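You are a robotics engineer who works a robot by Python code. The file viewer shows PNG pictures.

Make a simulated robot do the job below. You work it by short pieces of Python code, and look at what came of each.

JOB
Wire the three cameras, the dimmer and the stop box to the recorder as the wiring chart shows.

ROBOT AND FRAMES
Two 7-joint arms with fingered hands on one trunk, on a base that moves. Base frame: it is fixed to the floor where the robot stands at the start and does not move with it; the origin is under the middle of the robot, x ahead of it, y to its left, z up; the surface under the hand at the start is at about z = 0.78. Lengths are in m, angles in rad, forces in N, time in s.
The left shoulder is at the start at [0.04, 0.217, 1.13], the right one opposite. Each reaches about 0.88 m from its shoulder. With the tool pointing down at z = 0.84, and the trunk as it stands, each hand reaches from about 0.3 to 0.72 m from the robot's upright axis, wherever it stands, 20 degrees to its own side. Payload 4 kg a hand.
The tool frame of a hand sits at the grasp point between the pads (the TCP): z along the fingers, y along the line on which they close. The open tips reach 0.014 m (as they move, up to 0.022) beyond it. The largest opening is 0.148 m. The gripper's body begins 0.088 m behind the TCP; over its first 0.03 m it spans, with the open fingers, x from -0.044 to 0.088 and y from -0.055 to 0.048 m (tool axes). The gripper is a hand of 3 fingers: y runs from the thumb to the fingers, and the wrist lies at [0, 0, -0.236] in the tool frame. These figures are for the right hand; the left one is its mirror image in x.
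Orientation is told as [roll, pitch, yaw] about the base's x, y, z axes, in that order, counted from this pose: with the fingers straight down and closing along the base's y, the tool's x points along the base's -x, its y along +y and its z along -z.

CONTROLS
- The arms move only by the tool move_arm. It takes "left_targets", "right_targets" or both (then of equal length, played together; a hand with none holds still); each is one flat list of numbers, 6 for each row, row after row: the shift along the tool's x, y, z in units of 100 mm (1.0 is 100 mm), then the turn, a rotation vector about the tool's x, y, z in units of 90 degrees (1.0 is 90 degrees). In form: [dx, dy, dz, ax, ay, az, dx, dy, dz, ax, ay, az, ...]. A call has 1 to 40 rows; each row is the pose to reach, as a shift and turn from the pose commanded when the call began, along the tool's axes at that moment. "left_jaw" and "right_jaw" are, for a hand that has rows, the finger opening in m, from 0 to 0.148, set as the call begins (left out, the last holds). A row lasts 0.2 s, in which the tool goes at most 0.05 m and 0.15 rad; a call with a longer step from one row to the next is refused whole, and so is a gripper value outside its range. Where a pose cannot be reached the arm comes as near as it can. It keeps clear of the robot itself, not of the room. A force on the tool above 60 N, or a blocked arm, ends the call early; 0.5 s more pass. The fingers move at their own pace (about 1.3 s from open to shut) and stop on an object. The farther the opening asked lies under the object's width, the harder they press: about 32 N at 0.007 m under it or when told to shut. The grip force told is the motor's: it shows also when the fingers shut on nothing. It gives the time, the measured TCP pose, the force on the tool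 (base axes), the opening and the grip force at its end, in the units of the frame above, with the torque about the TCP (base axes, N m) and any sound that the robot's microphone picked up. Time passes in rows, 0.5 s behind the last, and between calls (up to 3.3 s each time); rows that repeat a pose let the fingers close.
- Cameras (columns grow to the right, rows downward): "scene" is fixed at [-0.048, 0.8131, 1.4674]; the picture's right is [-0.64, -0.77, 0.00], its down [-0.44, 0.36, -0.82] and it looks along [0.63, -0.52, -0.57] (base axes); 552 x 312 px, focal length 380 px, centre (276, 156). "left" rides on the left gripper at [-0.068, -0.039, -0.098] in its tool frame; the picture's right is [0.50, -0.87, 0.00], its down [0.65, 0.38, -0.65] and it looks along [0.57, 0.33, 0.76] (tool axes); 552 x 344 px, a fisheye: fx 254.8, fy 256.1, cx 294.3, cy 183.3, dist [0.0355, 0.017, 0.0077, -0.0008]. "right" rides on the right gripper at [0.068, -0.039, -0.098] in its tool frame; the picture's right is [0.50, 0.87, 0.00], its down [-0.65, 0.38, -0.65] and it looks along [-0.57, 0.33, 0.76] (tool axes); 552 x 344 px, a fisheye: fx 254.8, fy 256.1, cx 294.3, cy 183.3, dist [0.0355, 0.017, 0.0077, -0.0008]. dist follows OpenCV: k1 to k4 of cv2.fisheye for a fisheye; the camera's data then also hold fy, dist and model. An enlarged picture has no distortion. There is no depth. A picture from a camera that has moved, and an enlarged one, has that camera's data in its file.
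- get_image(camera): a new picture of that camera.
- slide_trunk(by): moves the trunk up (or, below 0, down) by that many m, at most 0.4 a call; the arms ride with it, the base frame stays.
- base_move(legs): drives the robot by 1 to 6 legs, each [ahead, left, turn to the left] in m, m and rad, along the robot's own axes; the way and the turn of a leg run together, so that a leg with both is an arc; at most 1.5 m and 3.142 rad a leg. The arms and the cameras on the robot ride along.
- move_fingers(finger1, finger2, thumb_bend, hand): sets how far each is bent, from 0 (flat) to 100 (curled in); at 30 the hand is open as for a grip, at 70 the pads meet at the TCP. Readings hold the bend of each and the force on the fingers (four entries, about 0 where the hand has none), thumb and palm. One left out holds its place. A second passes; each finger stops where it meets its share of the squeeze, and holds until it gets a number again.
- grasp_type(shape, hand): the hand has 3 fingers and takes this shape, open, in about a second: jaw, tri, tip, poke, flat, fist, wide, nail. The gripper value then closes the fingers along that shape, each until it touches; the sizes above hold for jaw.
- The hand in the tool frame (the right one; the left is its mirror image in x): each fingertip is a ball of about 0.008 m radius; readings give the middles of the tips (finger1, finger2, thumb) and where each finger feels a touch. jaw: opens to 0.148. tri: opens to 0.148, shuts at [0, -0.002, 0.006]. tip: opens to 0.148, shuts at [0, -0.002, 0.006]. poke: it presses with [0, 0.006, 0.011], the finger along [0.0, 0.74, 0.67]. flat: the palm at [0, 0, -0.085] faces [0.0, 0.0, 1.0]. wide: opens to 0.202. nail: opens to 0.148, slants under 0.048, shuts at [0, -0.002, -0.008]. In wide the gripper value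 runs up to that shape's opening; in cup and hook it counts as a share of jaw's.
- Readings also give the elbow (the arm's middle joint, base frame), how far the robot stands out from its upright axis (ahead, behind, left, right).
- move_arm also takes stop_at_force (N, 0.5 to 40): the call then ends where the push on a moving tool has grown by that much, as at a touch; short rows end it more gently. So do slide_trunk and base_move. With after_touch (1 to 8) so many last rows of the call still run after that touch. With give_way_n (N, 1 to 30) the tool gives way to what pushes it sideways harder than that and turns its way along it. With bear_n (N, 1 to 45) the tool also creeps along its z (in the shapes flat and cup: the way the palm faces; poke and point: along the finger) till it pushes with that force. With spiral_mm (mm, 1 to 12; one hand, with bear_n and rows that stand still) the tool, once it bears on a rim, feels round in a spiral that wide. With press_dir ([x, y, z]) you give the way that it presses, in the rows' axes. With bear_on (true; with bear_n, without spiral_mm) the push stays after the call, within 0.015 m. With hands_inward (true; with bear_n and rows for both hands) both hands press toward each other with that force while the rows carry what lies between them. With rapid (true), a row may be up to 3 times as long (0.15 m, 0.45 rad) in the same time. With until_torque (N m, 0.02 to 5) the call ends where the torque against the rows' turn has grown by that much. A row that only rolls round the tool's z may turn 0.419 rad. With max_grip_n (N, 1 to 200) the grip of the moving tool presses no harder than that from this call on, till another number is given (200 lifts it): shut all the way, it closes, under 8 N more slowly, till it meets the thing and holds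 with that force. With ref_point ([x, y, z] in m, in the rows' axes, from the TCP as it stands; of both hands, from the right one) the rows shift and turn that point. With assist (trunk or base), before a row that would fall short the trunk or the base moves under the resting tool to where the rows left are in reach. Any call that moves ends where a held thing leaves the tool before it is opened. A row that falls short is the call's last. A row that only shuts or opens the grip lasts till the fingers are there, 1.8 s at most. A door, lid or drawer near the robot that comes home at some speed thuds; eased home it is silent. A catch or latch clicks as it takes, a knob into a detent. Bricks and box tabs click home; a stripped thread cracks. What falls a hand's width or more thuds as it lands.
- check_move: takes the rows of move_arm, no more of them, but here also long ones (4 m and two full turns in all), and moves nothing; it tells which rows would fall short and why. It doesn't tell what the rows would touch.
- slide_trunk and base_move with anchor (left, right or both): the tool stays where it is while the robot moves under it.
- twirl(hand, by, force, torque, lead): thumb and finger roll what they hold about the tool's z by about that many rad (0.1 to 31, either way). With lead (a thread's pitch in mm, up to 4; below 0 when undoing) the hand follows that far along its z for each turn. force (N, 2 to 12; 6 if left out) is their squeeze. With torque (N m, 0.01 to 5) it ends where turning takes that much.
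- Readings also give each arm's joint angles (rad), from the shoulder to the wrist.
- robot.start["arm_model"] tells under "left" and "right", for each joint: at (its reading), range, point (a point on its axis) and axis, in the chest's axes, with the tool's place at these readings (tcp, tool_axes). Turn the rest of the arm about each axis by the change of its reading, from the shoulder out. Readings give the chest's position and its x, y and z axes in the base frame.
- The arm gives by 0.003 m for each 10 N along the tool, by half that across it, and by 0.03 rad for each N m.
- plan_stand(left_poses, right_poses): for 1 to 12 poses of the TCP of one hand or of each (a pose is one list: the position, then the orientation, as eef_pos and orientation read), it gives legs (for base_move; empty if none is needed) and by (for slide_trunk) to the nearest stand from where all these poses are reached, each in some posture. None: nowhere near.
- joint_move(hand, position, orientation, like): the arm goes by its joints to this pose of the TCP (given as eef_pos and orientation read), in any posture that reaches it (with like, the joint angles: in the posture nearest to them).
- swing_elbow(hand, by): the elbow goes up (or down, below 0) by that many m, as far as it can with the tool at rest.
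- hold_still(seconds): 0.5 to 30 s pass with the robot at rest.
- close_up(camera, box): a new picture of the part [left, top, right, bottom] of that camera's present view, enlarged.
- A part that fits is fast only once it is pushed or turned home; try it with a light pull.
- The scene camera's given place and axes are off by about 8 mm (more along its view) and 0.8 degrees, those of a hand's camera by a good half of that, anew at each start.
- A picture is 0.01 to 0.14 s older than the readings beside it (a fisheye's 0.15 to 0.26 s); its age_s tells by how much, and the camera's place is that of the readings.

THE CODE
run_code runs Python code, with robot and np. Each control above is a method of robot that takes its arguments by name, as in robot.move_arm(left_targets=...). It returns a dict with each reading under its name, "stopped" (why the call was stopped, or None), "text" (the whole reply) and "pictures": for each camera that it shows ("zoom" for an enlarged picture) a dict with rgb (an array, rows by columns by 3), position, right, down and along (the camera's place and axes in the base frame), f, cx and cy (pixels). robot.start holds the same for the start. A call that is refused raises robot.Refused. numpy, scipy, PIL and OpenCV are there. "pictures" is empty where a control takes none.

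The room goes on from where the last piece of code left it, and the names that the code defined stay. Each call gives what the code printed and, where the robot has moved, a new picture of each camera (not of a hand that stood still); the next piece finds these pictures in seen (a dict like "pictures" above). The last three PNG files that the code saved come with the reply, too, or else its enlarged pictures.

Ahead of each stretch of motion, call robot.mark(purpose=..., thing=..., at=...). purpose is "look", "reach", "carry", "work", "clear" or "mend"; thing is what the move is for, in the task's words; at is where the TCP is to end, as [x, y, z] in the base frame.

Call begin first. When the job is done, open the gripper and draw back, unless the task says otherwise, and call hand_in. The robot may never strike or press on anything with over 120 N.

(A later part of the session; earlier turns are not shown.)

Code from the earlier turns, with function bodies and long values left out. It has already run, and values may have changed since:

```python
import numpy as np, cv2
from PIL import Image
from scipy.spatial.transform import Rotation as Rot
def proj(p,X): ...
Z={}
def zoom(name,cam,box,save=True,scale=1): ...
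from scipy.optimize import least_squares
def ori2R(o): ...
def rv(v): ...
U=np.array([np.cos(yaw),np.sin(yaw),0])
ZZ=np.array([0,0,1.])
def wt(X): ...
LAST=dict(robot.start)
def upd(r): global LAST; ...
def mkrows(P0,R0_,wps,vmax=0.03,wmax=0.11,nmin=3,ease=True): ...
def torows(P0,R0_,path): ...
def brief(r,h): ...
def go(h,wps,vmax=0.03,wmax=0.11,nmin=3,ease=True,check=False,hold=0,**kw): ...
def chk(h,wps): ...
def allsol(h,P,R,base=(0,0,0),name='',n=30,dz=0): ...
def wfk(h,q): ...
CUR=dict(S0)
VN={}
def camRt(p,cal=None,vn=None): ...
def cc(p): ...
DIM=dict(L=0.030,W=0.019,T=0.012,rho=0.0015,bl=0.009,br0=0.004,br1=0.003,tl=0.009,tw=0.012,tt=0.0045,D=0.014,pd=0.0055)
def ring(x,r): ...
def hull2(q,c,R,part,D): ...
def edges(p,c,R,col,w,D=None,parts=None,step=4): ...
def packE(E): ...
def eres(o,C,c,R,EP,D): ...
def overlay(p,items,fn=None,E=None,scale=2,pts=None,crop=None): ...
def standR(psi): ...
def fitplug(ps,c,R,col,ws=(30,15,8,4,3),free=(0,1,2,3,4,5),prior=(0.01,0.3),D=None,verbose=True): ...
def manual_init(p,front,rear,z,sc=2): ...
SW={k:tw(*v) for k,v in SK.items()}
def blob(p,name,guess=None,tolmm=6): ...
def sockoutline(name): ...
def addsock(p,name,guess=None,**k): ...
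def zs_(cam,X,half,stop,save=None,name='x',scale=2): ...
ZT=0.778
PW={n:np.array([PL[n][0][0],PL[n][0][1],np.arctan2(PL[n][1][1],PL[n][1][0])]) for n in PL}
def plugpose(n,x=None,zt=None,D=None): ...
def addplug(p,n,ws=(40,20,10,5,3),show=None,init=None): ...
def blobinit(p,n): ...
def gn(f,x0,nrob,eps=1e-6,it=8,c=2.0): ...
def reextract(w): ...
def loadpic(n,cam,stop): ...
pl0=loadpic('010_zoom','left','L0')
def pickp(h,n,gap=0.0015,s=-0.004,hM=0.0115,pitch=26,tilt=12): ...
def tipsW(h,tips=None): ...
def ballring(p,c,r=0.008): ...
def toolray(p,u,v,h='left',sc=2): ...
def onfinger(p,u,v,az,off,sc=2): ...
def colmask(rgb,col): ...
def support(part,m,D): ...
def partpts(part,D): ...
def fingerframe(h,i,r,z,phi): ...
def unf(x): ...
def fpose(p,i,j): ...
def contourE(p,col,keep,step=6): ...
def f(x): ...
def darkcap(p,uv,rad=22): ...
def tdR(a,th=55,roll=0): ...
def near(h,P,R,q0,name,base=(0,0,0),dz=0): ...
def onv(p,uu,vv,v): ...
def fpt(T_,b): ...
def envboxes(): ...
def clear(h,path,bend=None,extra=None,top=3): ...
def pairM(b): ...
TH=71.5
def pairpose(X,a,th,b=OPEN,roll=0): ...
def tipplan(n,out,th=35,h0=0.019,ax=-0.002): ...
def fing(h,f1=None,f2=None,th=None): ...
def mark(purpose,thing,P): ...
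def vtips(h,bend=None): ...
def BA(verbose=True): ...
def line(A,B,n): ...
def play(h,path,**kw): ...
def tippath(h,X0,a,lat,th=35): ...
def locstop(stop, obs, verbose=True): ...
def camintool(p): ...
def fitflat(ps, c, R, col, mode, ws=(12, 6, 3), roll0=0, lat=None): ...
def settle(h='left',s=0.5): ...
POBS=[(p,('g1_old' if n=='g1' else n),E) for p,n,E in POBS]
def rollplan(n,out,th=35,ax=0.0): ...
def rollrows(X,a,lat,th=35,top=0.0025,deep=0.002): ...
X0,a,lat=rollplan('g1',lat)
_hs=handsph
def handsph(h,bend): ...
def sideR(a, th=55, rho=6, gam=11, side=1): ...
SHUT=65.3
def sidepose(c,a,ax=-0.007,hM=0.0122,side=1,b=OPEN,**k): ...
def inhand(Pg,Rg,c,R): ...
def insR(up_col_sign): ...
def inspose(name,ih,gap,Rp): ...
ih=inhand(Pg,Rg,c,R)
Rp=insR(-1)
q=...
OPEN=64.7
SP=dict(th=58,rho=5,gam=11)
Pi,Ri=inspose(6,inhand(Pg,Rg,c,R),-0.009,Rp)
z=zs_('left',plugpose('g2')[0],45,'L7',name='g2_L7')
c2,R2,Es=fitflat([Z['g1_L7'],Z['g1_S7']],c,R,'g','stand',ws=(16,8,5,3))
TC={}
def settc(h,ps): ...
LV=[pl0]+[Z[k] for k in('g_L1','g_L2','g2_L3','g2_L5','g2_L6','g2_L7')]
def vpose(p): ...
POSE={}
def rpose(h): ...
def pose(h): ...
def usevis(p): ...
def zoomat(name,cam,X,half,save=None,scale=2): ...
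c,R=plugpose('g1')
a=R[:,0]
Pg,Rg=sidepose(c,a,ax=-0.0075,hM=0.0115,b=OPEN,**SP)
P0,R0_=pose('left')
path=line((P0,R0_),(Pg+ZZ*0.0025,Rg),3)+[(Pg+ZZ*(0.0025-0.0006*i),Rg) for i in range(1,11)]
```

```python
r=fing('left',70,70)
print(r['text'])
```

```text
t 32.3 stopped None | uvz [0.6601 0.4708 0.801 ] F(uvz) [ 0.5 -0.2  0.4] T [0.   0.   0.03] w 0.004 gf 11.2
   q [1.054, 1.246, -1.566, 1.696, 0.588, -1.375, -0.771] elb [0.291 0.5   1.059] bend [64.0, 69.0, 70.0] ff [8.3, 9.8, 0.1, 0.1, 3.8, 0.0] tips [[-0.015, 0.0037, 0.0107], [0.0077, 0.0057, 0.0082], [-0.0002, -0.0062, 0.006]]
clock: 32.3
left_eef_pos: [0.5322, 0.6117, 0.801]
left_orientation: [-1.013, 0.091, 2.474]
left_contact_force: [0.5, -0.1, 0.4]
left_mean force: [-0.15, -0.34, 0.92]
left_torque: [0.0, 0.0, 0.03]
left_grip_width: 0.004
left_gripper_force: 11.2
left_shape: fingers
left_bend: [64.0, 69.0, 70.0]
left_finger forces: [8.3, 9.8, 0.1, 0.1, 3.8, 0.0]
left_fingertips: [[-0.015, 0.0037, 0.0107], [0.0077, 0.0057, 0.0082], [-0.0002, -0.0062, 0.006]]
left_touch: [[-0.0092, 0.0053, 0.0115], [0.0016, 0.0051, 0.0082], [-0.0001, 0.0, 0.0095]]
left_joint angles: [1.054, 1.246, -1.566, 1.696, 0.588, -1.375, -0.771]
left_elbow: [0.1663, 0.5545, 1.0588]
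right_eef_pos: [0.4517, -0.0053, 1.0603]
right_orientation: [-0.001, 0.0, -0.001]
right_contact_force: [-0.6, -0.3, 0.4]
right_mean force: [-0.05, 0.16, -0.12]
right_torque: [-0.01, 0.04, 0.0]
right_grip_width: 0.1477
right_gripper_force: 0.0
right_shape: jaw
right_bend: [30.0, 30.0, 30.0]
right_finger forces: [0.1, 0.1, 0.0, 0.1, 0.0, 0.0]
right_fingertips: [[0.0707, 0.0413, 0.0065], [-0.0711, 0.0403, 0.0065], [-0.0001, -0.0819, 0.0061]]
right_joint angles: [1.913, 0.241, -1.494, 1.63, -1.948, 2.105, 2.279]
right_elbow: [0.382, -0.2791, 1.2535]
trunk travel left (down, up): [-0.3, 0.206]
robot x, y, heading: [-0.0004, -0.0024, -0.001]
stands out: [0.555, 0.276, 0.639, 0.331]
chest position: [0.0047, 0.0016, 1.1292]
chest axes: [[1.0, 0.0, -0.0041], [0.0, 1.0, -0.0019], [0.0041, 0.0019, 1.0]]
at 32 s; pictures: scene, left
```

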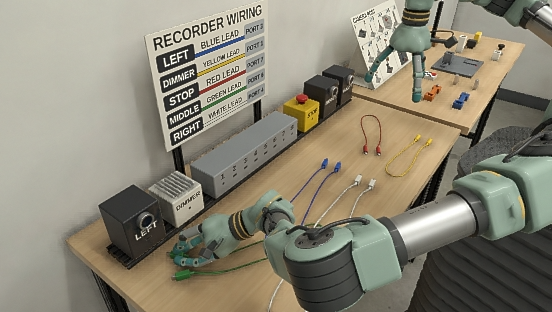

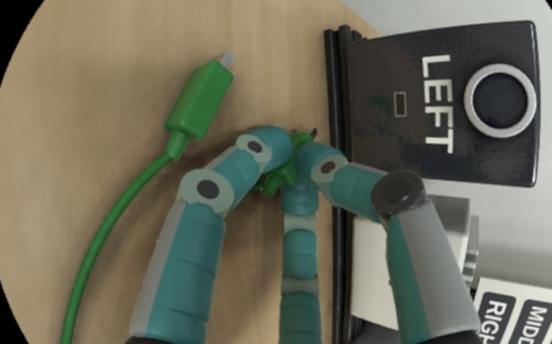

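```python
r=settle();print(r['left_touch'])
z=zs_('left',c,50,'L8','a',name='g1_L8');z=zs_('scene',c,26,None,'b',name='g1_S8')
```

```text
t 33.0 stopped None | uvz [0.6602 0.4708 0.801 ] F(uvz) [ 0.8 -0.4  0.8] T [0.   0.   0.04] w 0.0041 gf 11.1
   q [1.054, 1.246, -1.566, 1.696, 0.588, -1.375, -0.771] elb [0.291 0.5   1.059] bend [63.0, 69.0, 70.0] ff [8.2, 9.7, 0.0, 0.1, 3.6, 0.0] tips [[-0.0154, 0.0035, 0.011], [0.0075, 0.0058, 0.0065], [0.0002, -0.005, 0.0049]]
[[-0.0095, 0.0045, 0.0104], [0.0002, 0.0052, 0.0086], [-0.0011, 0.0001, 0.0078]]
at 33 s; pictures: scene, a.png, b.png
```

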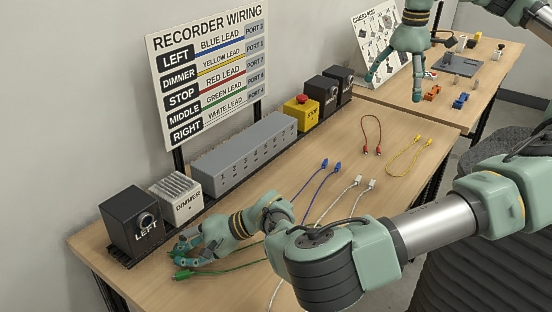

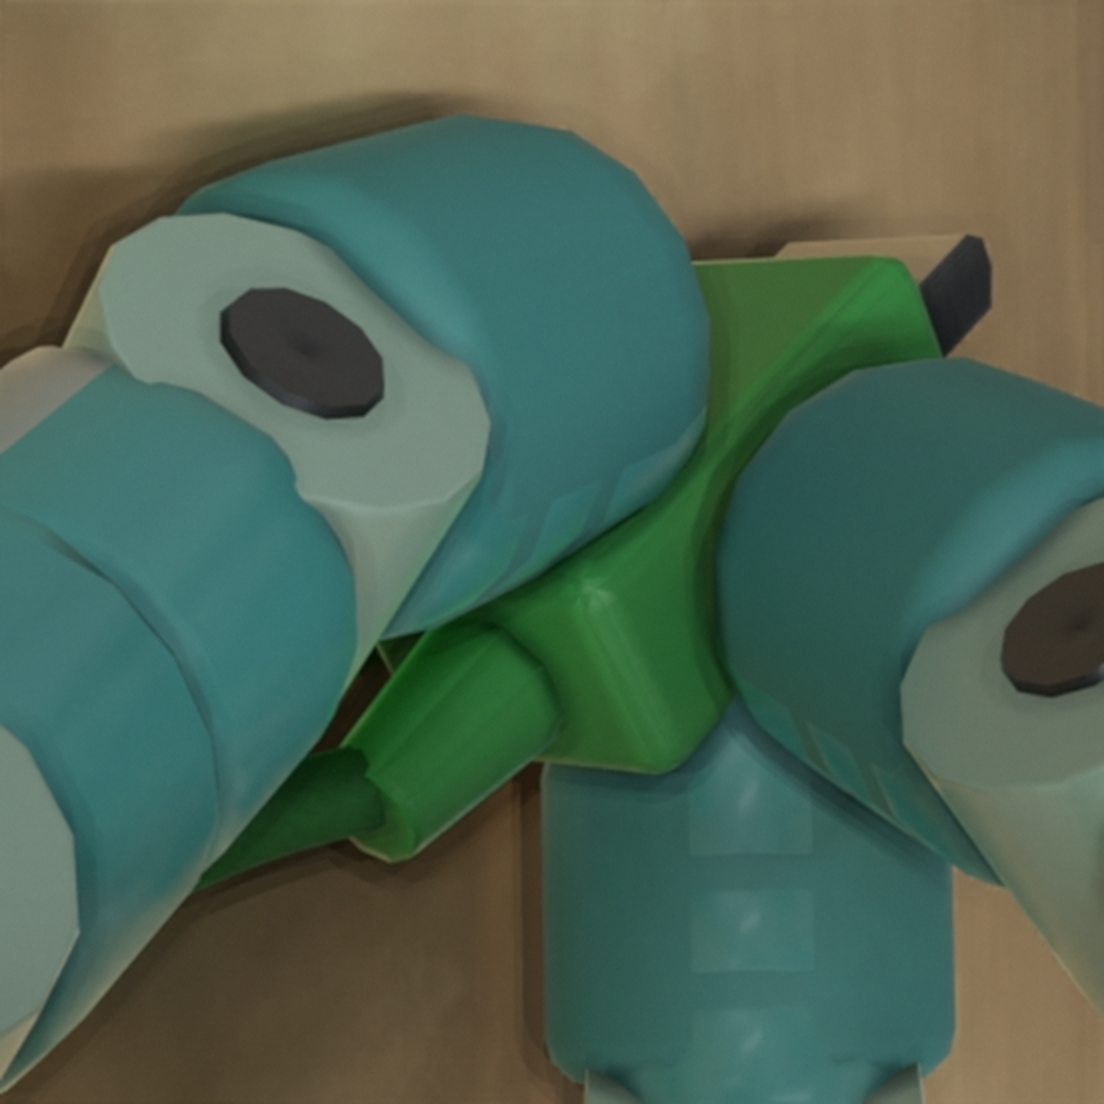

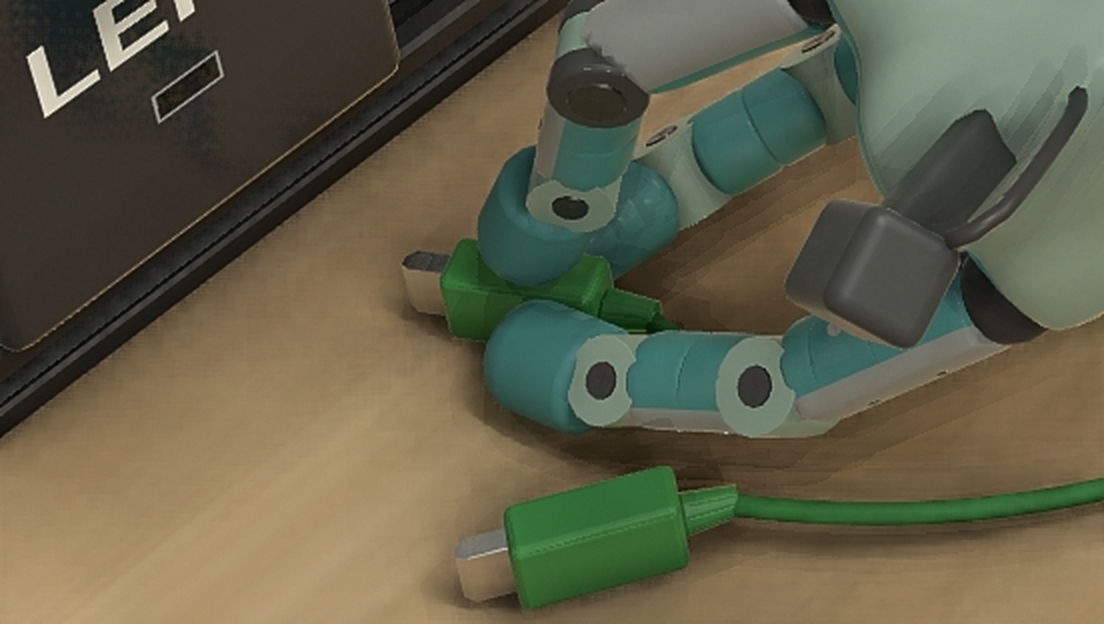

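```python
z=zs_('left',plugpose('g2')[0],45,'L8',name='g2_L8');addplug(z,'g2',ws=(25,10,5,3))
z=zs_('left',SW['DIM'],28,'L8');addsock(z,'DIM')
z=zs_('left',SW['LEFT'],28,'L8');addsock(z,'LEFT')
BA(verbose=False);print(VN['L8']);usevis(Z['g1_L8'])
def score(ps,c1,R1,Es): return sum((np.abs(eres(*camRt(p),c1,R1,packE(E),DIM))<(0.00015 if p['cam']!='scene' else 0.0004)).sum() for p,E in zip(ps,Es) if E)
def ptfit(obs,c0,R0_):
    def f(x):
        c1,R1=c0+x[:3],R0_@rv(x[3:]);r=[]
        for p,X,uv in obs: r.append((proj(cc(p),R1@(np.array(X)*1e-3)+c1)[0]-(np.array(uv)/2-.25))*np.linalg.norm(c1-p['position'])/p['f']/0.0004)
        return np.concatenate(r+[x[:3]/0.02,x[3:]/0.6])
    r=least_squares(f,np.zeros(6));print('  ptfit res',np.abs(r.fun).max().round(2));return c0+r.x[:3],R0_@rv(r.x[3:])
pL,pS=Z['g1_L8'],Z['g1_S8']
c1,R1=ptfit([(pL,(-25.1,0,0),(365,800)),(pL,(-14.4,7.9,-5.4),(594,592)),(pL,(-14.4,7.9,5.4),(668,765)),(pL,(14.4,7.9,-5.4),(890,266)),(pL,(24,5,-1.2),(970,236)),
  (pS,(-25.1,0,0),(655,315)),(pS,(14.4,7.9,5.4),(460,242)),(pS,(14.4,7.9,-5.4),(445,281)),(pS,(14.4,-7.9,-5.4),(453,334)),(pS,(-14.4,7.9,5.4),(609,262))],c,R)
c1,R1,Es=fitplug([pL,pS],c1,R1,'g',ws=(8,5,3))
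print('shift',R.T@(c1-c)*1000,'rot',np.degrees(Rot.from_matrix(R.T@R1).as_rotvec()))
P0,R0_=pose('left');ih=inhand(P0,R0_,c1,R1);print('in hand',ih[0]*1000);print(ih[1])
print('touch in plug',[(ih[1].T@(np.array(t)-ih[0])*1000).round(1) for t in LAST['left_touch']])
print('tips in plug',[(ih[1].T@(np.array(t)-ih[0])*1000).round(1) for t in LAST['left_fingertips']])
overlay(pL,[(c1,R1,'g')],'a',Es[0]);_=overlay(pS,[(c1,R1,'g')],'b',Es[1])
Pi,Ri=inspose(6,ih,-0.009,Rp);print(wt(Ri[:,2]),wt(Ri[:,0]));clear('left',[(Pi,Ri)],[65,69,TH],top=3)
```

```text
fit n [288] med px 0.35 sd(mm,deg) [0.03 0.05 0.02 0.04]
  sock DIM left None
  sock LEFT left (array([320.6, 302.5]), array([ 17.2, -17.2]))
[-0.0004  0.0004  0.0002 -0.0019 -0.0027  0.0007]
  visual-read tcp mm [-1.3 -2.1  1.4] [-0.26  0.04  0.21]
  ptfit res 2.79
  fit n [112, 41] med px 0.41 sd(mm,deg) [0.14 0.15 0.11 0.29 0.15 0.2 ]
shift [ 5.2749  0.8025 -0.4218] rot [ -1.0245 -20.96     0.5979]
in hand [-3.4255  5.288  20.2789]
[[ 0.1721  0.0706  0.9825]
 [-0.5236 -0.8383  0.1519]
 [ 0.8344 -0.5406 -0.1073]]
touch in plug [array([-8.9,  5.6, -5. ]), array([-9.1,  6.6,  4.8]), array([-7.3, 11.3,  2.8])]
tips in plug [array([ -8.9,   5.7, -11. ]), array([-9.9,  7.8, 12.3]), array([-6.8, 17.2,  3.6])]
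[0.8327 0.5432 0.1073] [ 0.1723 -0.07   -0.9825]
   clearance mm: [('table', np.float64(-27.8), 'wrist', 0), ('rec', np.float64(7.4), 'thtip', 0), ('rail', np.float64(9.2), 'f2dist', 0)]
at 33 s; pictures: a.png, b.png
```

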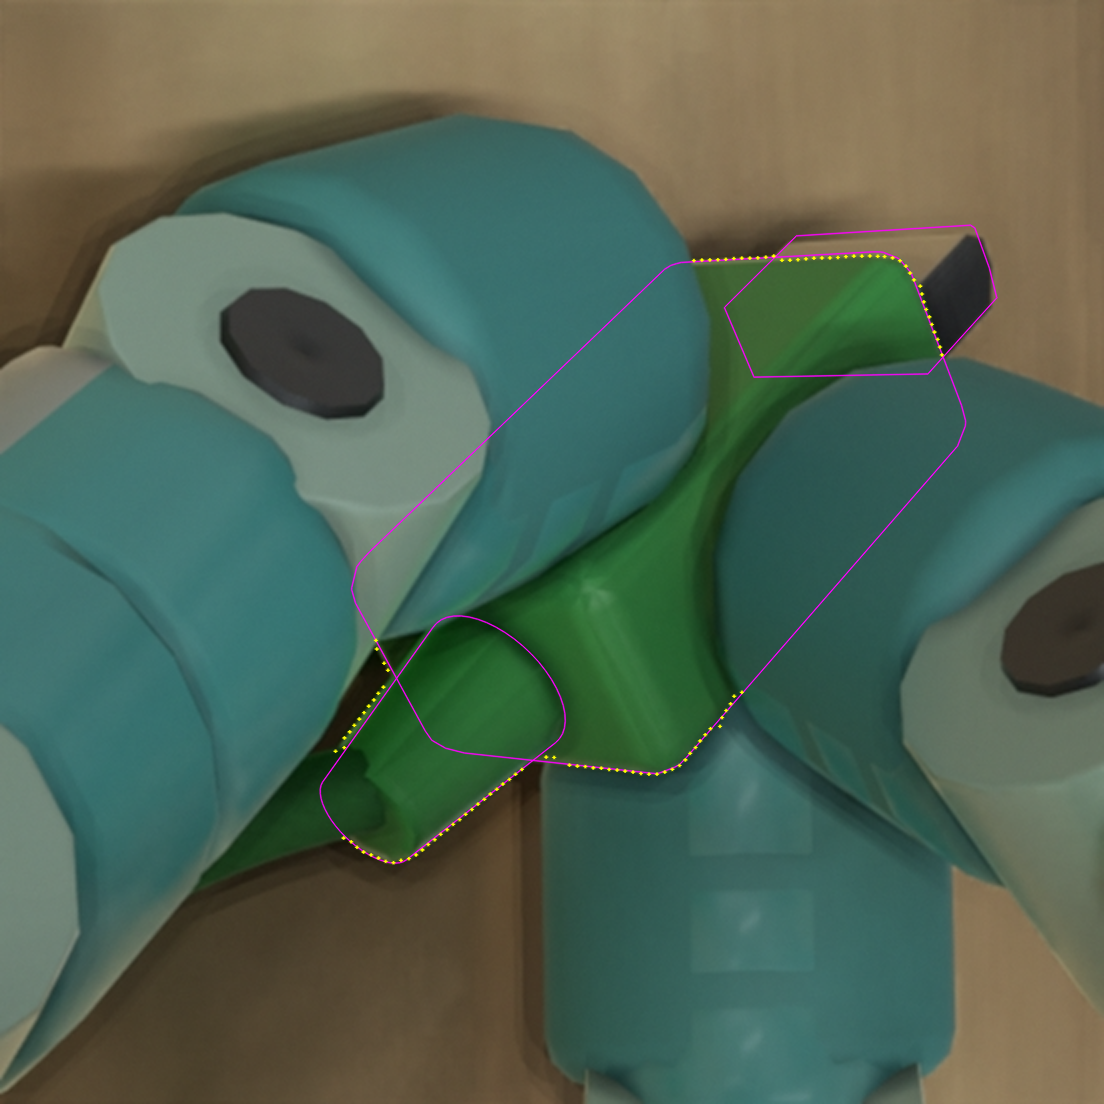

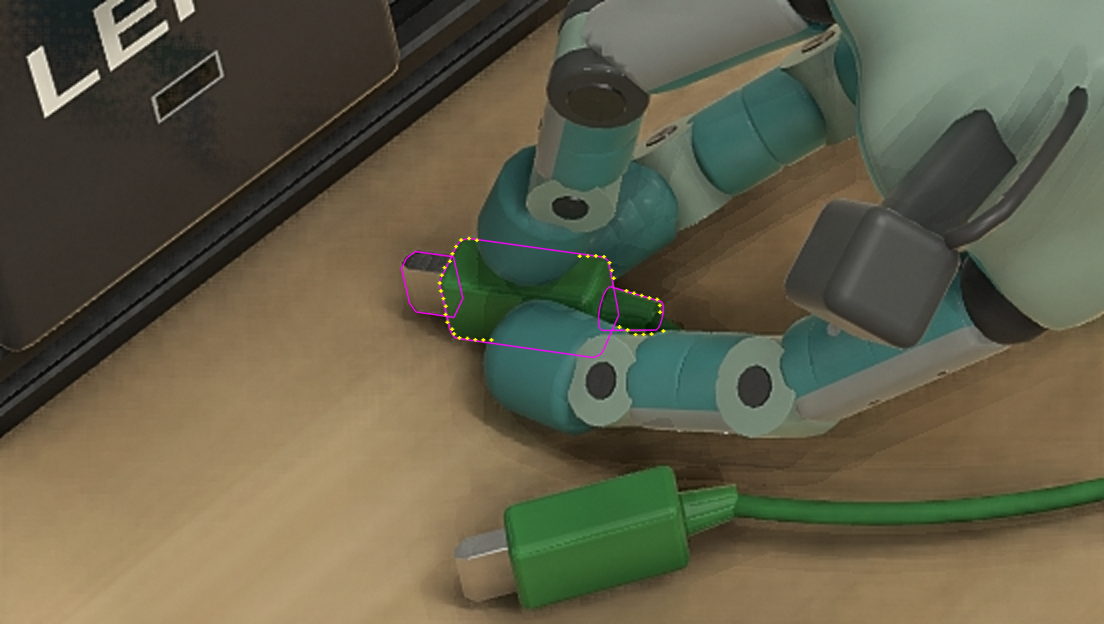

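```python
mark('mend','green lead, first plug: grip it anew',pose('left')[0])
r=fing('left',63.8,63.8,66.5)
settle()
cg,Rg_=c1.copy(),R1.copy()
z=zs_('left',cg,50,'L9',name='g1_L9');z=zs_('scene',cg,26,None,name='g1_S9')
z=zs_('left',plugpose('g2')[0],45,'L9',name='g2_L9');addplug(z,'g2',ws=(25,10,5,3))
z=zs_('left',SW['LEFT'],28,'L9');addsock(z,'LEFT')
BA(verbose=False);print(VN['L9']);usevis(Z['g1_L9'])
c2,R2,Es=fitflat([Z['g1_L9'],Z['g1_S9']],cg,Rg_,'g','stand',ws=(30,16,8,5,3))
print([(R2.T@(t-c2)*1000).round(1) for t in vtips('left',[63.8,63.8,66.5])])
overlay(Z['g1_L9'],[(c2,R2,'g')],'a',Es[0],pts=[ballring(Z['g1_L9'],t,0.01) for t in vtips('left',[63.8,63.8,66.5])]);_=overlay(Z['g1_S9'],[(c2,R2,'g')],'b',Es[1])
```

```text
t 34.5 stopped None | uvz [0.6598 0.4716 0.8005] F(uvz) [-0.1  0.4  0.5] T [ 0.02 -0.01  0.01] w 0.0119 gf 0.1
   q [1.056, 1.244, -1.566, 1.695, 0.59, -1.375, -0.773] elb [0.295 0.498 1.059] bend [63.0, 63.0, 67.0] ff [0.0, 0.0, 0.0, 0.1, 0.0, 0.0] tips [[-0.0184, 0.0061, 0.007], [0.0152, 0.0111, 0.0078], [0.0002, -0.0127, 0.0063]]
t 35.0 stopped None | uvz [0.6598 0.4711 0.8012] F(uvz) [-0.6 -0.6  1.7] T [0.02 0.03 0.  ] w 0.0138 gf 0.8
   q [1.056, 1.244, -1.566, 1.696, 0.588, -1.375, -0.771] elb [0.288 0.499 1.059] bend [64.0, 63.0, 66.0] ff [0.9, 0.0, 0.0, 0.0, 0.0, 0.0] tips [[-0.0159, 0.0093, 0.0059], [0.017, 0.0112, 0.0075], [0.0001, -0.0139, 0.0059]]
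  fit n [304] med px 0.56 sd(mm,deg) [0.05 0.07 0.03 0.04]
  sock LEFT left (array([317.5, 300. ]), array([ 20.1, -12.4]))
[ 0.0007  0.0016  0.0014  0.0129 -0.0028 -0.0274]
  visual-read tcp mm [ 1.1 -1.6  1.1] [-0.8  -1.14 -0.85]
  flat fit uvz [0.6706 0.479  0.7871] yaw 37.2 roll -1.1 dz 0.2 n [153, 100] med 1.04
[array([-13.6,  -0. , -18.3]), array([-11.7,   2.8,  20.4]), array([ 3.1, 25.4, -1.5])]
at 35 s; pictures: scene, left, a.png, b.png
```

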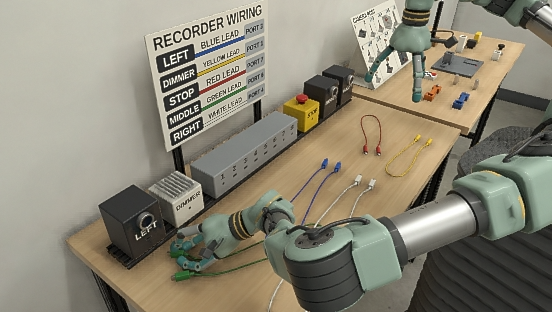

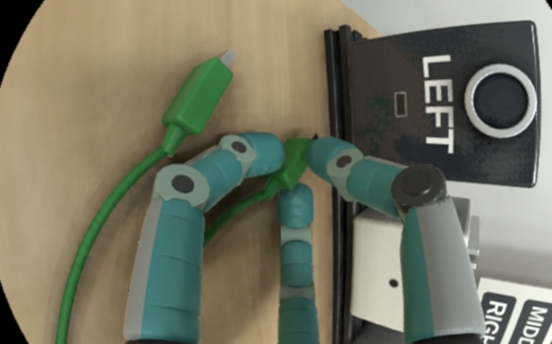

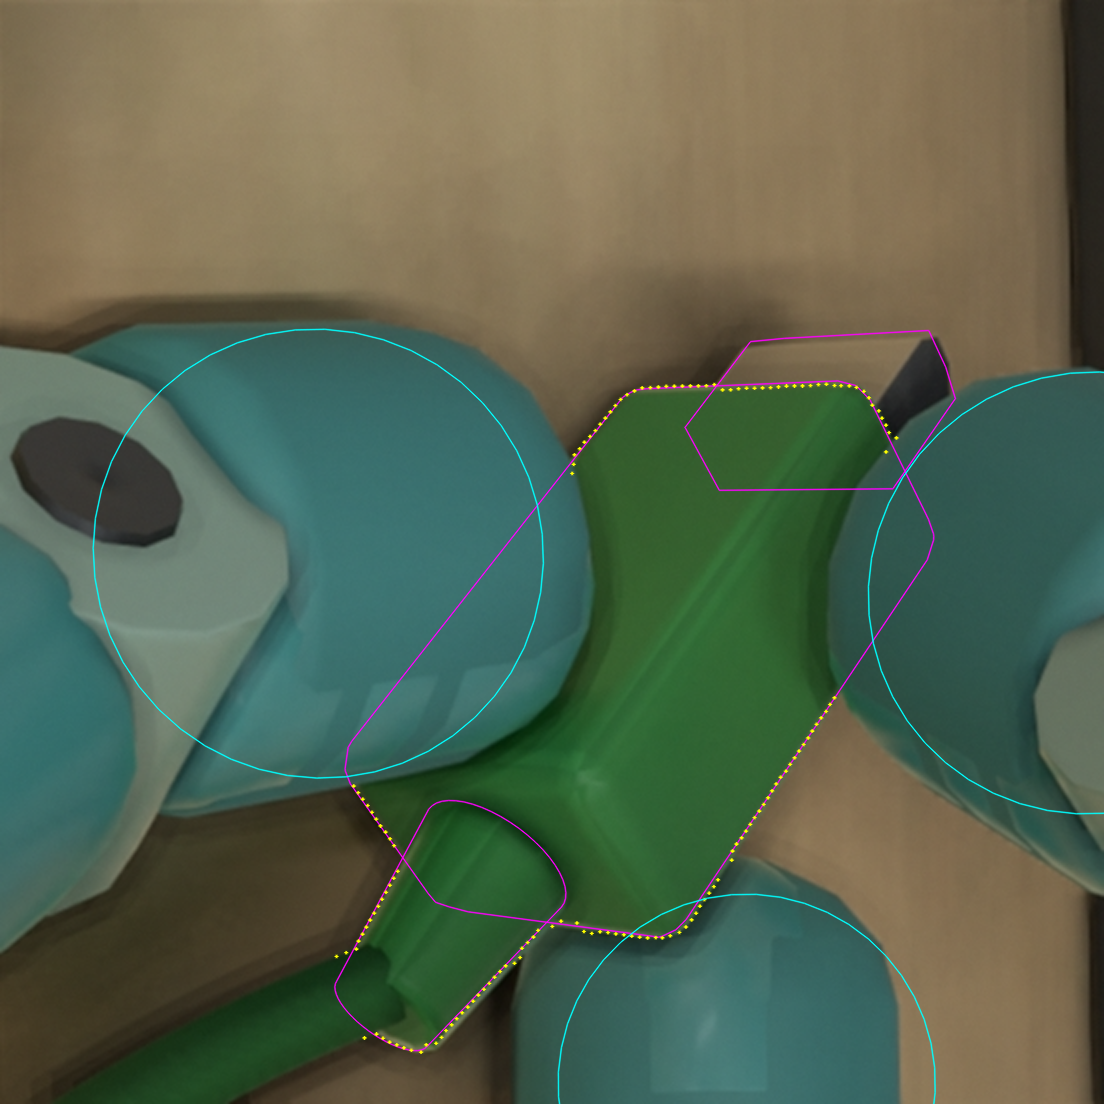

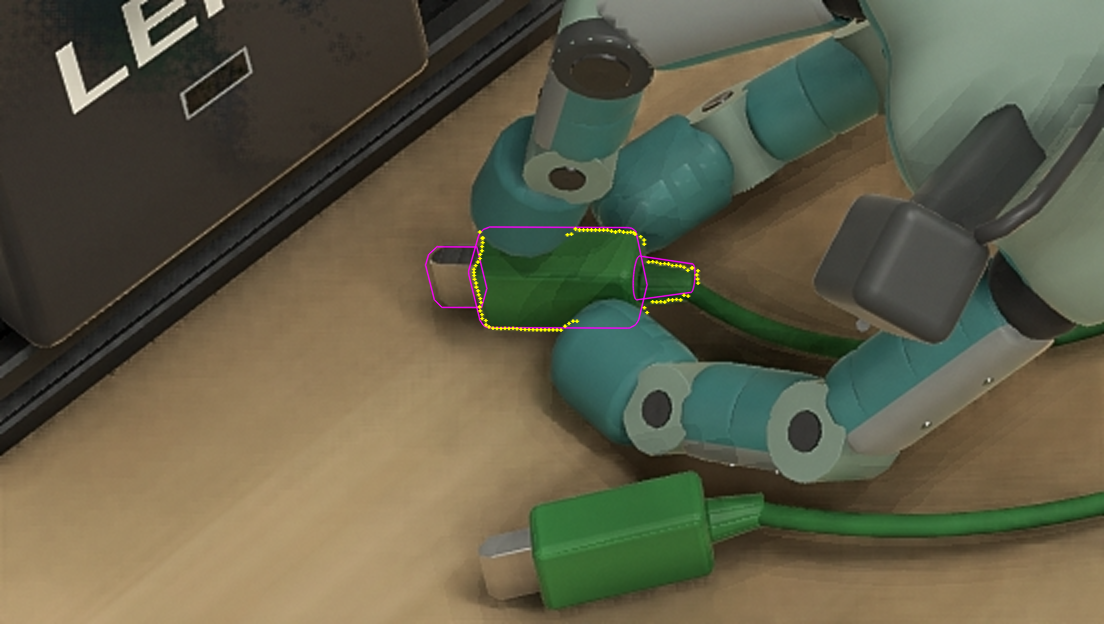

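```python
POBS=[o for o in POBS if o[0]['stop'] not in('L9','L8')];VN['L9']=np.zeros(6);VN['L8']=np.zeros(6)
BA(verbose=False);print(VN['L9']);usevis(Z['g1_L9'])
c2,R2,Es=fitflat([Z['g1_L9']],c2,R2,'g','stand',ws=(12,8,5,3))
fitflat([Z['g1_S9']],c2,R2,'g','stand',ws=(12,8,5,3))
print([(R2.T@(t-c2)*1000).round(1) for t in vtips('left',[63.8,63.8,66.5])])
PW['g1']=np.array([c2[0],c2[1],np.arctan2(R2[1,0],R2[0,0])]);c,R=plugpose('g1');a=R[:,0]
SP=dict(th=58,rho=0,gam=-15);OPEN=63.8;THO=66.5
Pg,Rg=sidepose(c,a,ax=-0.005,hM=0.010,b=OPEN,**SP)
print([(s[0],(R.T@(Rg@s[1]+Pg-c)*1000).round(1).tolist()) for s in handsph('left',[OPEN,OPEN,THO]) if s[0].endswith('tip')])
P0,R0_=pose('left')
path=mkrows(P0,R0_,[(P0+ZZ*0.003+(Pg-P0)*0.3,R0_@rv(Rot.from_matrix(R0_.T@Rg).as_rotvec()*0.3)),(Pg+ZZ*0.003,Rg)],vmax=0.004,wmax=0.08,ease=False)
clear('left',path,[OPEN,OPEN,THO])
r=play('left',path)
r=play('left',[(Pg+ZZ*(0.003-0.0008*i),Rg) for i in range(1,9)],stop_at_force=1.5)
print('stop height vs plan mm',(pose('left')[0]-Pg)*1000)
```

```text
[-0.0003  0.0002  0.0002 -0.0023 -0.0034 -0.0001]
  visual-read tcp mm [-1.4 -1.9  1.6] [-0.37  0.27  0.3 ]
  flat fit uvz [0.6697 0.4771 0.7876] yaw 35.8 roll -2.0 dz 0.1 n [153] med 0.60
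  flat fit uvz [0.6701 0.4771 0.7875] yaw 34.7 roll -2.3 dz 0.0 n [96] med 0.31
[array([-13.6,   0.4, -18.6]), array([-12. ,   2.4,  20.2]), array([ 2.7, 25.6, -1.1])]
[('f1tip', [-10.0, 1.5, -18.8]), ('f2tip', [0.0, 1.5, 18.8]), ('thtip', [9.9, 25.8, -4.0])]
   clearance mm: [('table', np.float64(1.7), 'f1tip', 0), ('rail', np.float64(17.6), 'f2tip', 3), ('LEFT', np.float64(29.6), 'f2tip', 3)]
t 36.4 stopped None | uvz [0.6668 0.4742 0.8046] F(uvz) [-0.3 -0.  -0.2] T [0.01 0.02 0.  ] w 0.0157 gf 0.1
   q [1.086, 1.107, -1.518, 1.567, 0.824, -1.696, -0.695] elb [0.326 0.467 1.041] bend [64.0, 63.0, 66.0] ff [0.0, 0.0, 0.1, 0.0, 0.1, 0.0] tips [[-0.0175, 0.0098, 0.0057], [0.0178, 0.011, 0.0054], [-0.0002, -0.0149, 0.0059]]
   > left joints allow a turn about the tool's z of: [2.443, -6.283]
   err mm(uvz) [ 1.8  0.8 -1. ] deg [ 0.16 -0.15 -0.37] rows 4
t 39.1 stopped stopped in row 8 (left hand): the force on the tool changed by as much as was asked; the commanded pose now lies on the row's line, as far along as the tool got | uvz [0.6634 0.4724 0.801 ] F(uvz) [-1.3 -0.1  3.6] T [-0.01  0.02 -0.03] w 0.0169 gf 2.0
   q [1.077, 1.107, -1.522, 1.569, 0.817, -1.695, -0.691] elb [0.324 0.468 1.038] bend [63.0, 63.0, 66.0] ff [1.7, 2.4, 0.1, 0.1, 0.1, 0.0] tips [[-0.0172, 0.0111, 0.0062], [0.0187, 0.0108, 0.0076], [-0.0002, -0.0149, 0.0059]]
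   > left joints allow a turn about the tool's z of: [2.443, -6.283]
   > stopped in row 8 (left hand): the force on the tool changed by as much as was asked; the commanded pose now lies on the row's line, as far along as the tool got
   err mm(uvz) [-1.6 -0.9  1.8] deg [ 0.21 -0.06  0.03] rows 8
stop height vs plan mm [-1.3663 -1.2975 -1.637 ]
at 39 s; pictures: scene, left
```

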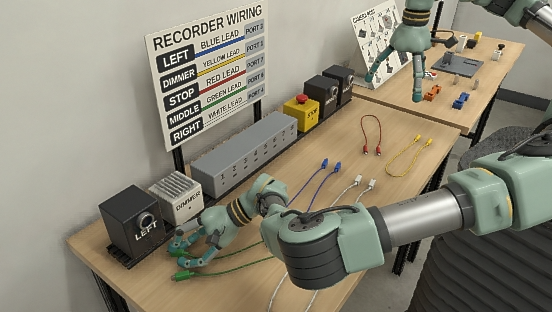

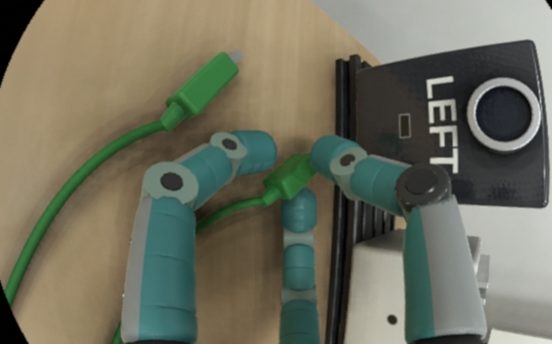

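```python
def play(h,path,**kw):
    P0,R0_=pose(h);Pr,Rr=rpose(h);assert len(path)<=40
    r=upd(robot.move_arm(**{h+'_targets':torows(P0,R0_,path)},**kw));brief(r,h)
    P1,R1=rpose(h);est=(P1+P0-Pr,R1@Rr.T@R0_)
    print('   err mm(uvz)',(wt(est[0]-path[-1][0])*1000).round(1),'deg',np.degrees(Rot.from_matrix(path[-1][1].T@est[1]).as_rotvec()).round(2),'rows',len(path))
    free=r['stopped'] is None and 'touch in' not in r['text'] and 'bear_n' not in kw and np.linalg.norm(P1-Pr)<0.06
    if np.linalg.norm(P1-Pr)<0.06: POSE[h]=(LAST['clock'],path[-1] if free else est)
    return r
def go(h,wps,vmax=0.03,wmax=0.11,nmin=3,ease=True,check=False,hold=0,**kw):
    P0,R0_=pose(h);path=mkrows(P0,R0_,wps,vmax,wmax,nmin,ease);path+=[path[-1]]*hold
    if check:
        r=robot.check_move(**{h+'_targets':torows(P0,R0_,path)});print(len(path),'rows:',r['text']);return path
    return play(h,path,**kw)
def upd(r):
    global LAST
    keep={h:POSE[h][1] for h in POSE if POSE[h][0]==LAST['clock']}
    old={h:np.array(LAST[h+'_eef_pos']) for h in('left','right')}
    LAST={**LAST,**{k:v for k,v in r.items() if k!='pictures'}}
    for h in keep:
        if np.linalg.norm(np.array(LAST[h+'_eef_pos'])-old[h])<0.0025: POSE[h]=(LAST['clock'],keep[h])
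    return r
settle()
z=zs_('left',c,55,'L10',name='g1_L10');z=zs_('scene',c,26,None,name='g1_S10')
z=zs_('left',SW['LEFT'],28,'L10');addsock(z,'LEFT')
z=zs_('left',SW['DIM'],24,'L10');addsock(z,'DIM')
BA(verbose=False);print(VN['L10']);usevis(Z['g1_L10'])
cs,Rs,Es2=fitflat([Z['g1_S10']],c,R,'g','stand',ws=(24,12,8,5,3))
c2,R2,Es=fitflat([Z['g1_L10']],cs,Rs,'g','stand',ws=(30,16,8,5,3))
print([(R2.T@(t-c2)*1000).round(1) for t in vtips('left',[63.3,63.3,66.2])])
overlay(Z['g1_L10'],[(c2,R2,'g')],'a',Es[0],pts=[ballring(Z['g1_L10'],t,0.01) for t in vtips('left',[63.3,63.3,66.2])]);_=overlay(Z['g1_S10'],[(cs,Rs,'g')],'b',Es2[0])
```

```text
t 39.6 stopped None | uvz [0.6634 0.4725 0.8014] F(uvz) [-0.2 -1.3  3.5] T [ 0.    0.   -0.02] w 0.0174 gf 1.5
   q [1.077, 1.108, -1.52, 1.571, 0.819, -1.695, -0.693] elb [0.327 0.468 1.04 ] bend [63.0, 63.0, 66.0] ff [1.7, 2.0, 0.0, 0.0, 0.0, 0.0] tips [[-0.0172, 0.0111, 0.0062], [0.0181, 0.0102, 0.0066], [-0.0002, -0.0149, 0.0059]]
  sock LEFT left (array([315.4, 299.3]), array([ 17.1, -11.3]))
  sock DIM left (array([320.3, 291.5]), array([18.8,  3.1]))
[-0.0001  0.0002  0.0007 -0.0003 -0.0035  0.0012]
  visual-read tcp mm [-0.5 -1.2  1.7] [-0.26  0.08  0.43]
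  flat fit uvz [0.6726 0.4759 0.7879] yaw 35.0 roll -2.7 dz 0.0 n [114] med 0.50
  flat fit uvz [0.6719 0.4761 0.7884] yaw 35.7 roll -0.3 dz 0.7 n [177] med 0.29
[array([-14.6,   0.7, -21.8]), array([-4.2,  0.3, 17.2]), array([ 6.1, 25.7, -6.1])]
at 40 s; pictures: scene, a.png, b.png
```

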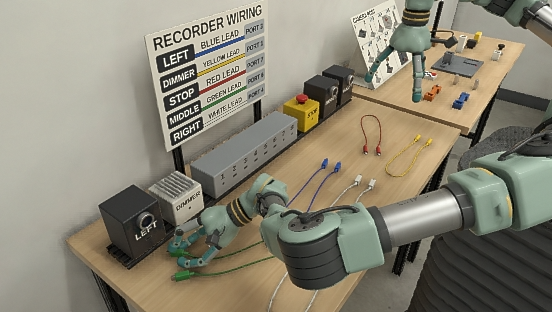

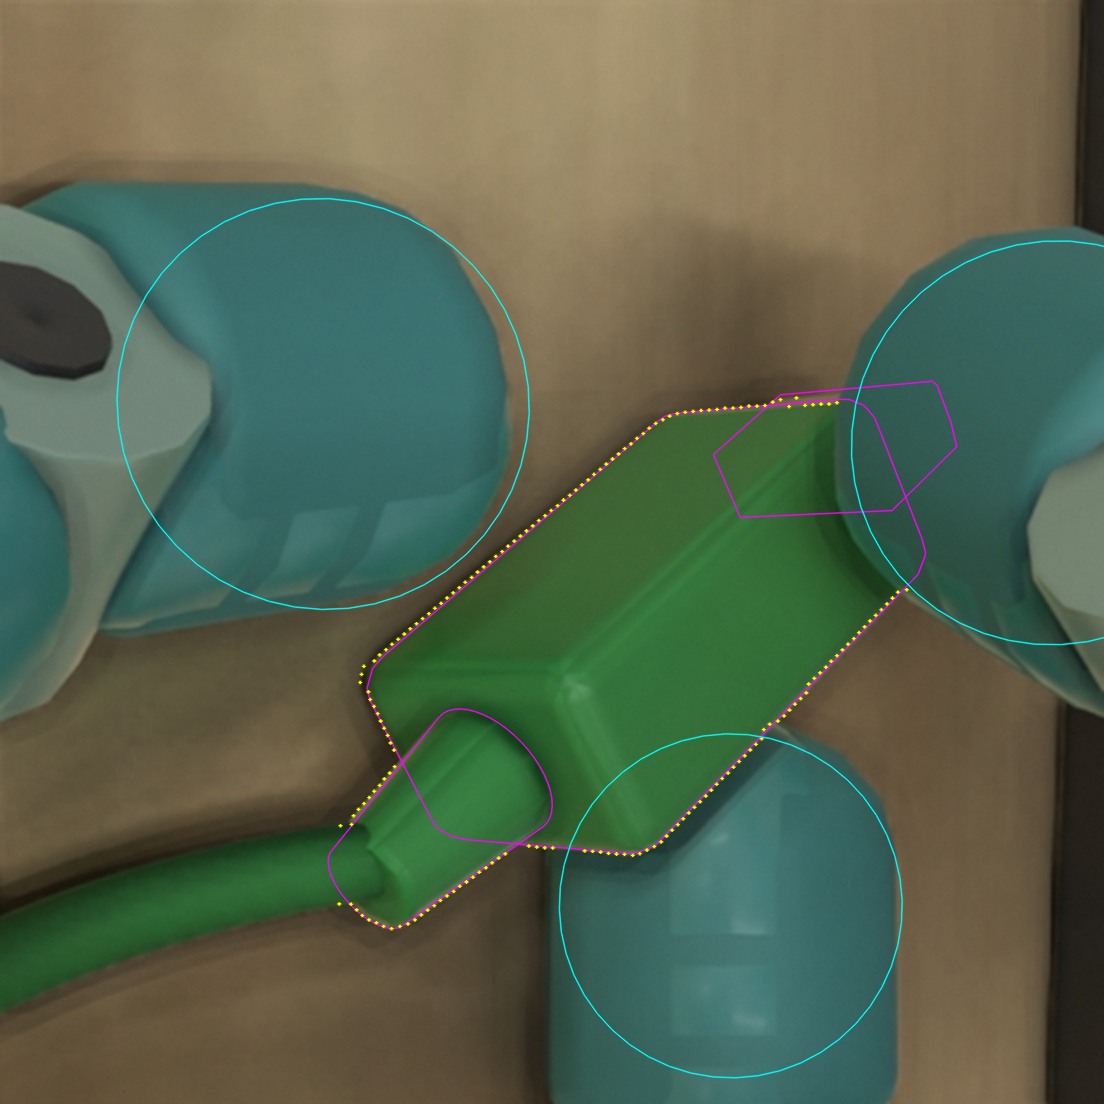

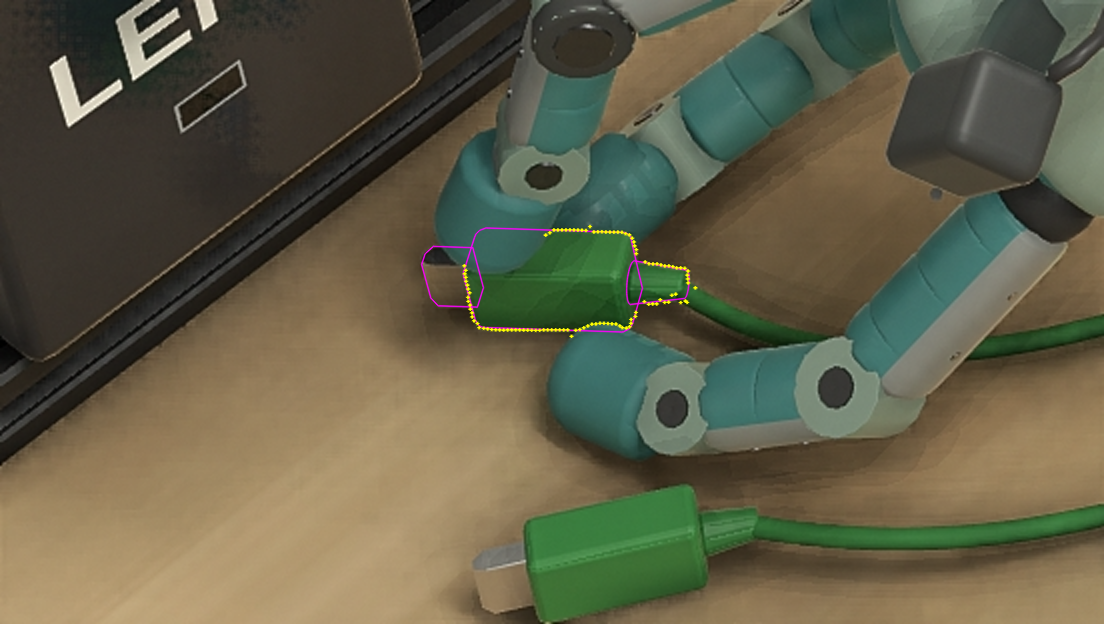

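```python
PW['g1']=np.array([c2[0],c2[1],np.arctan2(R2[1,0],R2[0,0])]);c,R=plugpose('g1');a=R[:,0]
P0,R0_=pose('left');d=R@np.array([0.0048,0,0.0023])
r=play('left',[(P0+ZZ*0.002+d*0.2,R0_),(P0+ZZ*0.002+d*0.8,R0_),(P0+ZZ*0.0008+d,R0_)])
r=fing('left',70,70)
r=settle();print(r['left_touch'])
z=zs_('left',c,55,'L11','a',name='g1_L11');z=zs_('scene',c,26,None,'b',name='g1_S11')
```

```text
t 40.9 stopped stopped in row 3 (left hand): the held thing left the tool; the commanded pose is now the measured one | uvz [0.6693 0.4752 0.8013] F(uvz) [ 0.6 -0.4  0.7] T [0.01 0.03 0.  ] w 0.0166 gf 0.1
   q [1.082, 1.098, -1.518, 1.543, 0.815, -1.676, -0.712] elb [0.328 0.466 1.04 ] bend [63.0, 63.0, 66.0] ff [0.1, 0.1, 0.0, 0.0, 0.0, 0.1] tips [[-0.0186, 0.0099, 0.0057], [0.0184, 0.01, 0.0058], [-0.0002, -0.0149, 0.0059]]
   > left joints allow a turn about the tool's z of: [2.443, -6.283]
   > stopped in row 3 (left hand): the held thing left the tool; the commanded pose is now the measured one
   err mm(uvz) [ 1.   1.2 -0.9] deg [-0.   -0.01  0.13] rows 3
t 42.1 stopped None | uvz [0.669  0.4748 0.8011] F(uvz) [-0.2 -0.6  0.6] T [ 0.   -0.03  0.  ] w 0.0084 gf 14.6
   q [1.082, 1.098, -1.518, 1.545, 0.815, -1.677, -0.71] elb [0.328 0.466 1.04 ] bend [67.0, 66.0, 66.0] ff [14.5, 14.5, 0.0, 0.0, 0.0, 0.0] tips [[-0.0098, 0.0063, 0.0082], [0.0125, 0.006, 0.0094], [-0.0002, -0.0149, 0.0059]]
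t 42.7 stopped None | uvz [0.6689 0.4749 0.8015] F(uvz) [0.4 0.7 2.2] T [ 0.02 -0.    0.01] w 0.0092 gf 14.3
   q [1.082, 1.098, -1.518, 1.545, 0.815, -1.679, -0.71] elb [0.328 0.466 1.04 ] bend [67.0, 66.0, 66.0] ff [14.8, 14.4, 0.0, 0.0, 0.1, 0.0] tips [[-0.0098, 0.0063, 0.0082], [0.0125, 0.006, 0.0094], [-0.0002, -0.0149, 0.0059]]
[[-0.0047, 0.0071, 0.0082], [0.007, 0.0061, 0.0097], None]
at 43 s; pictures: scene, left, a.png, b.png
```

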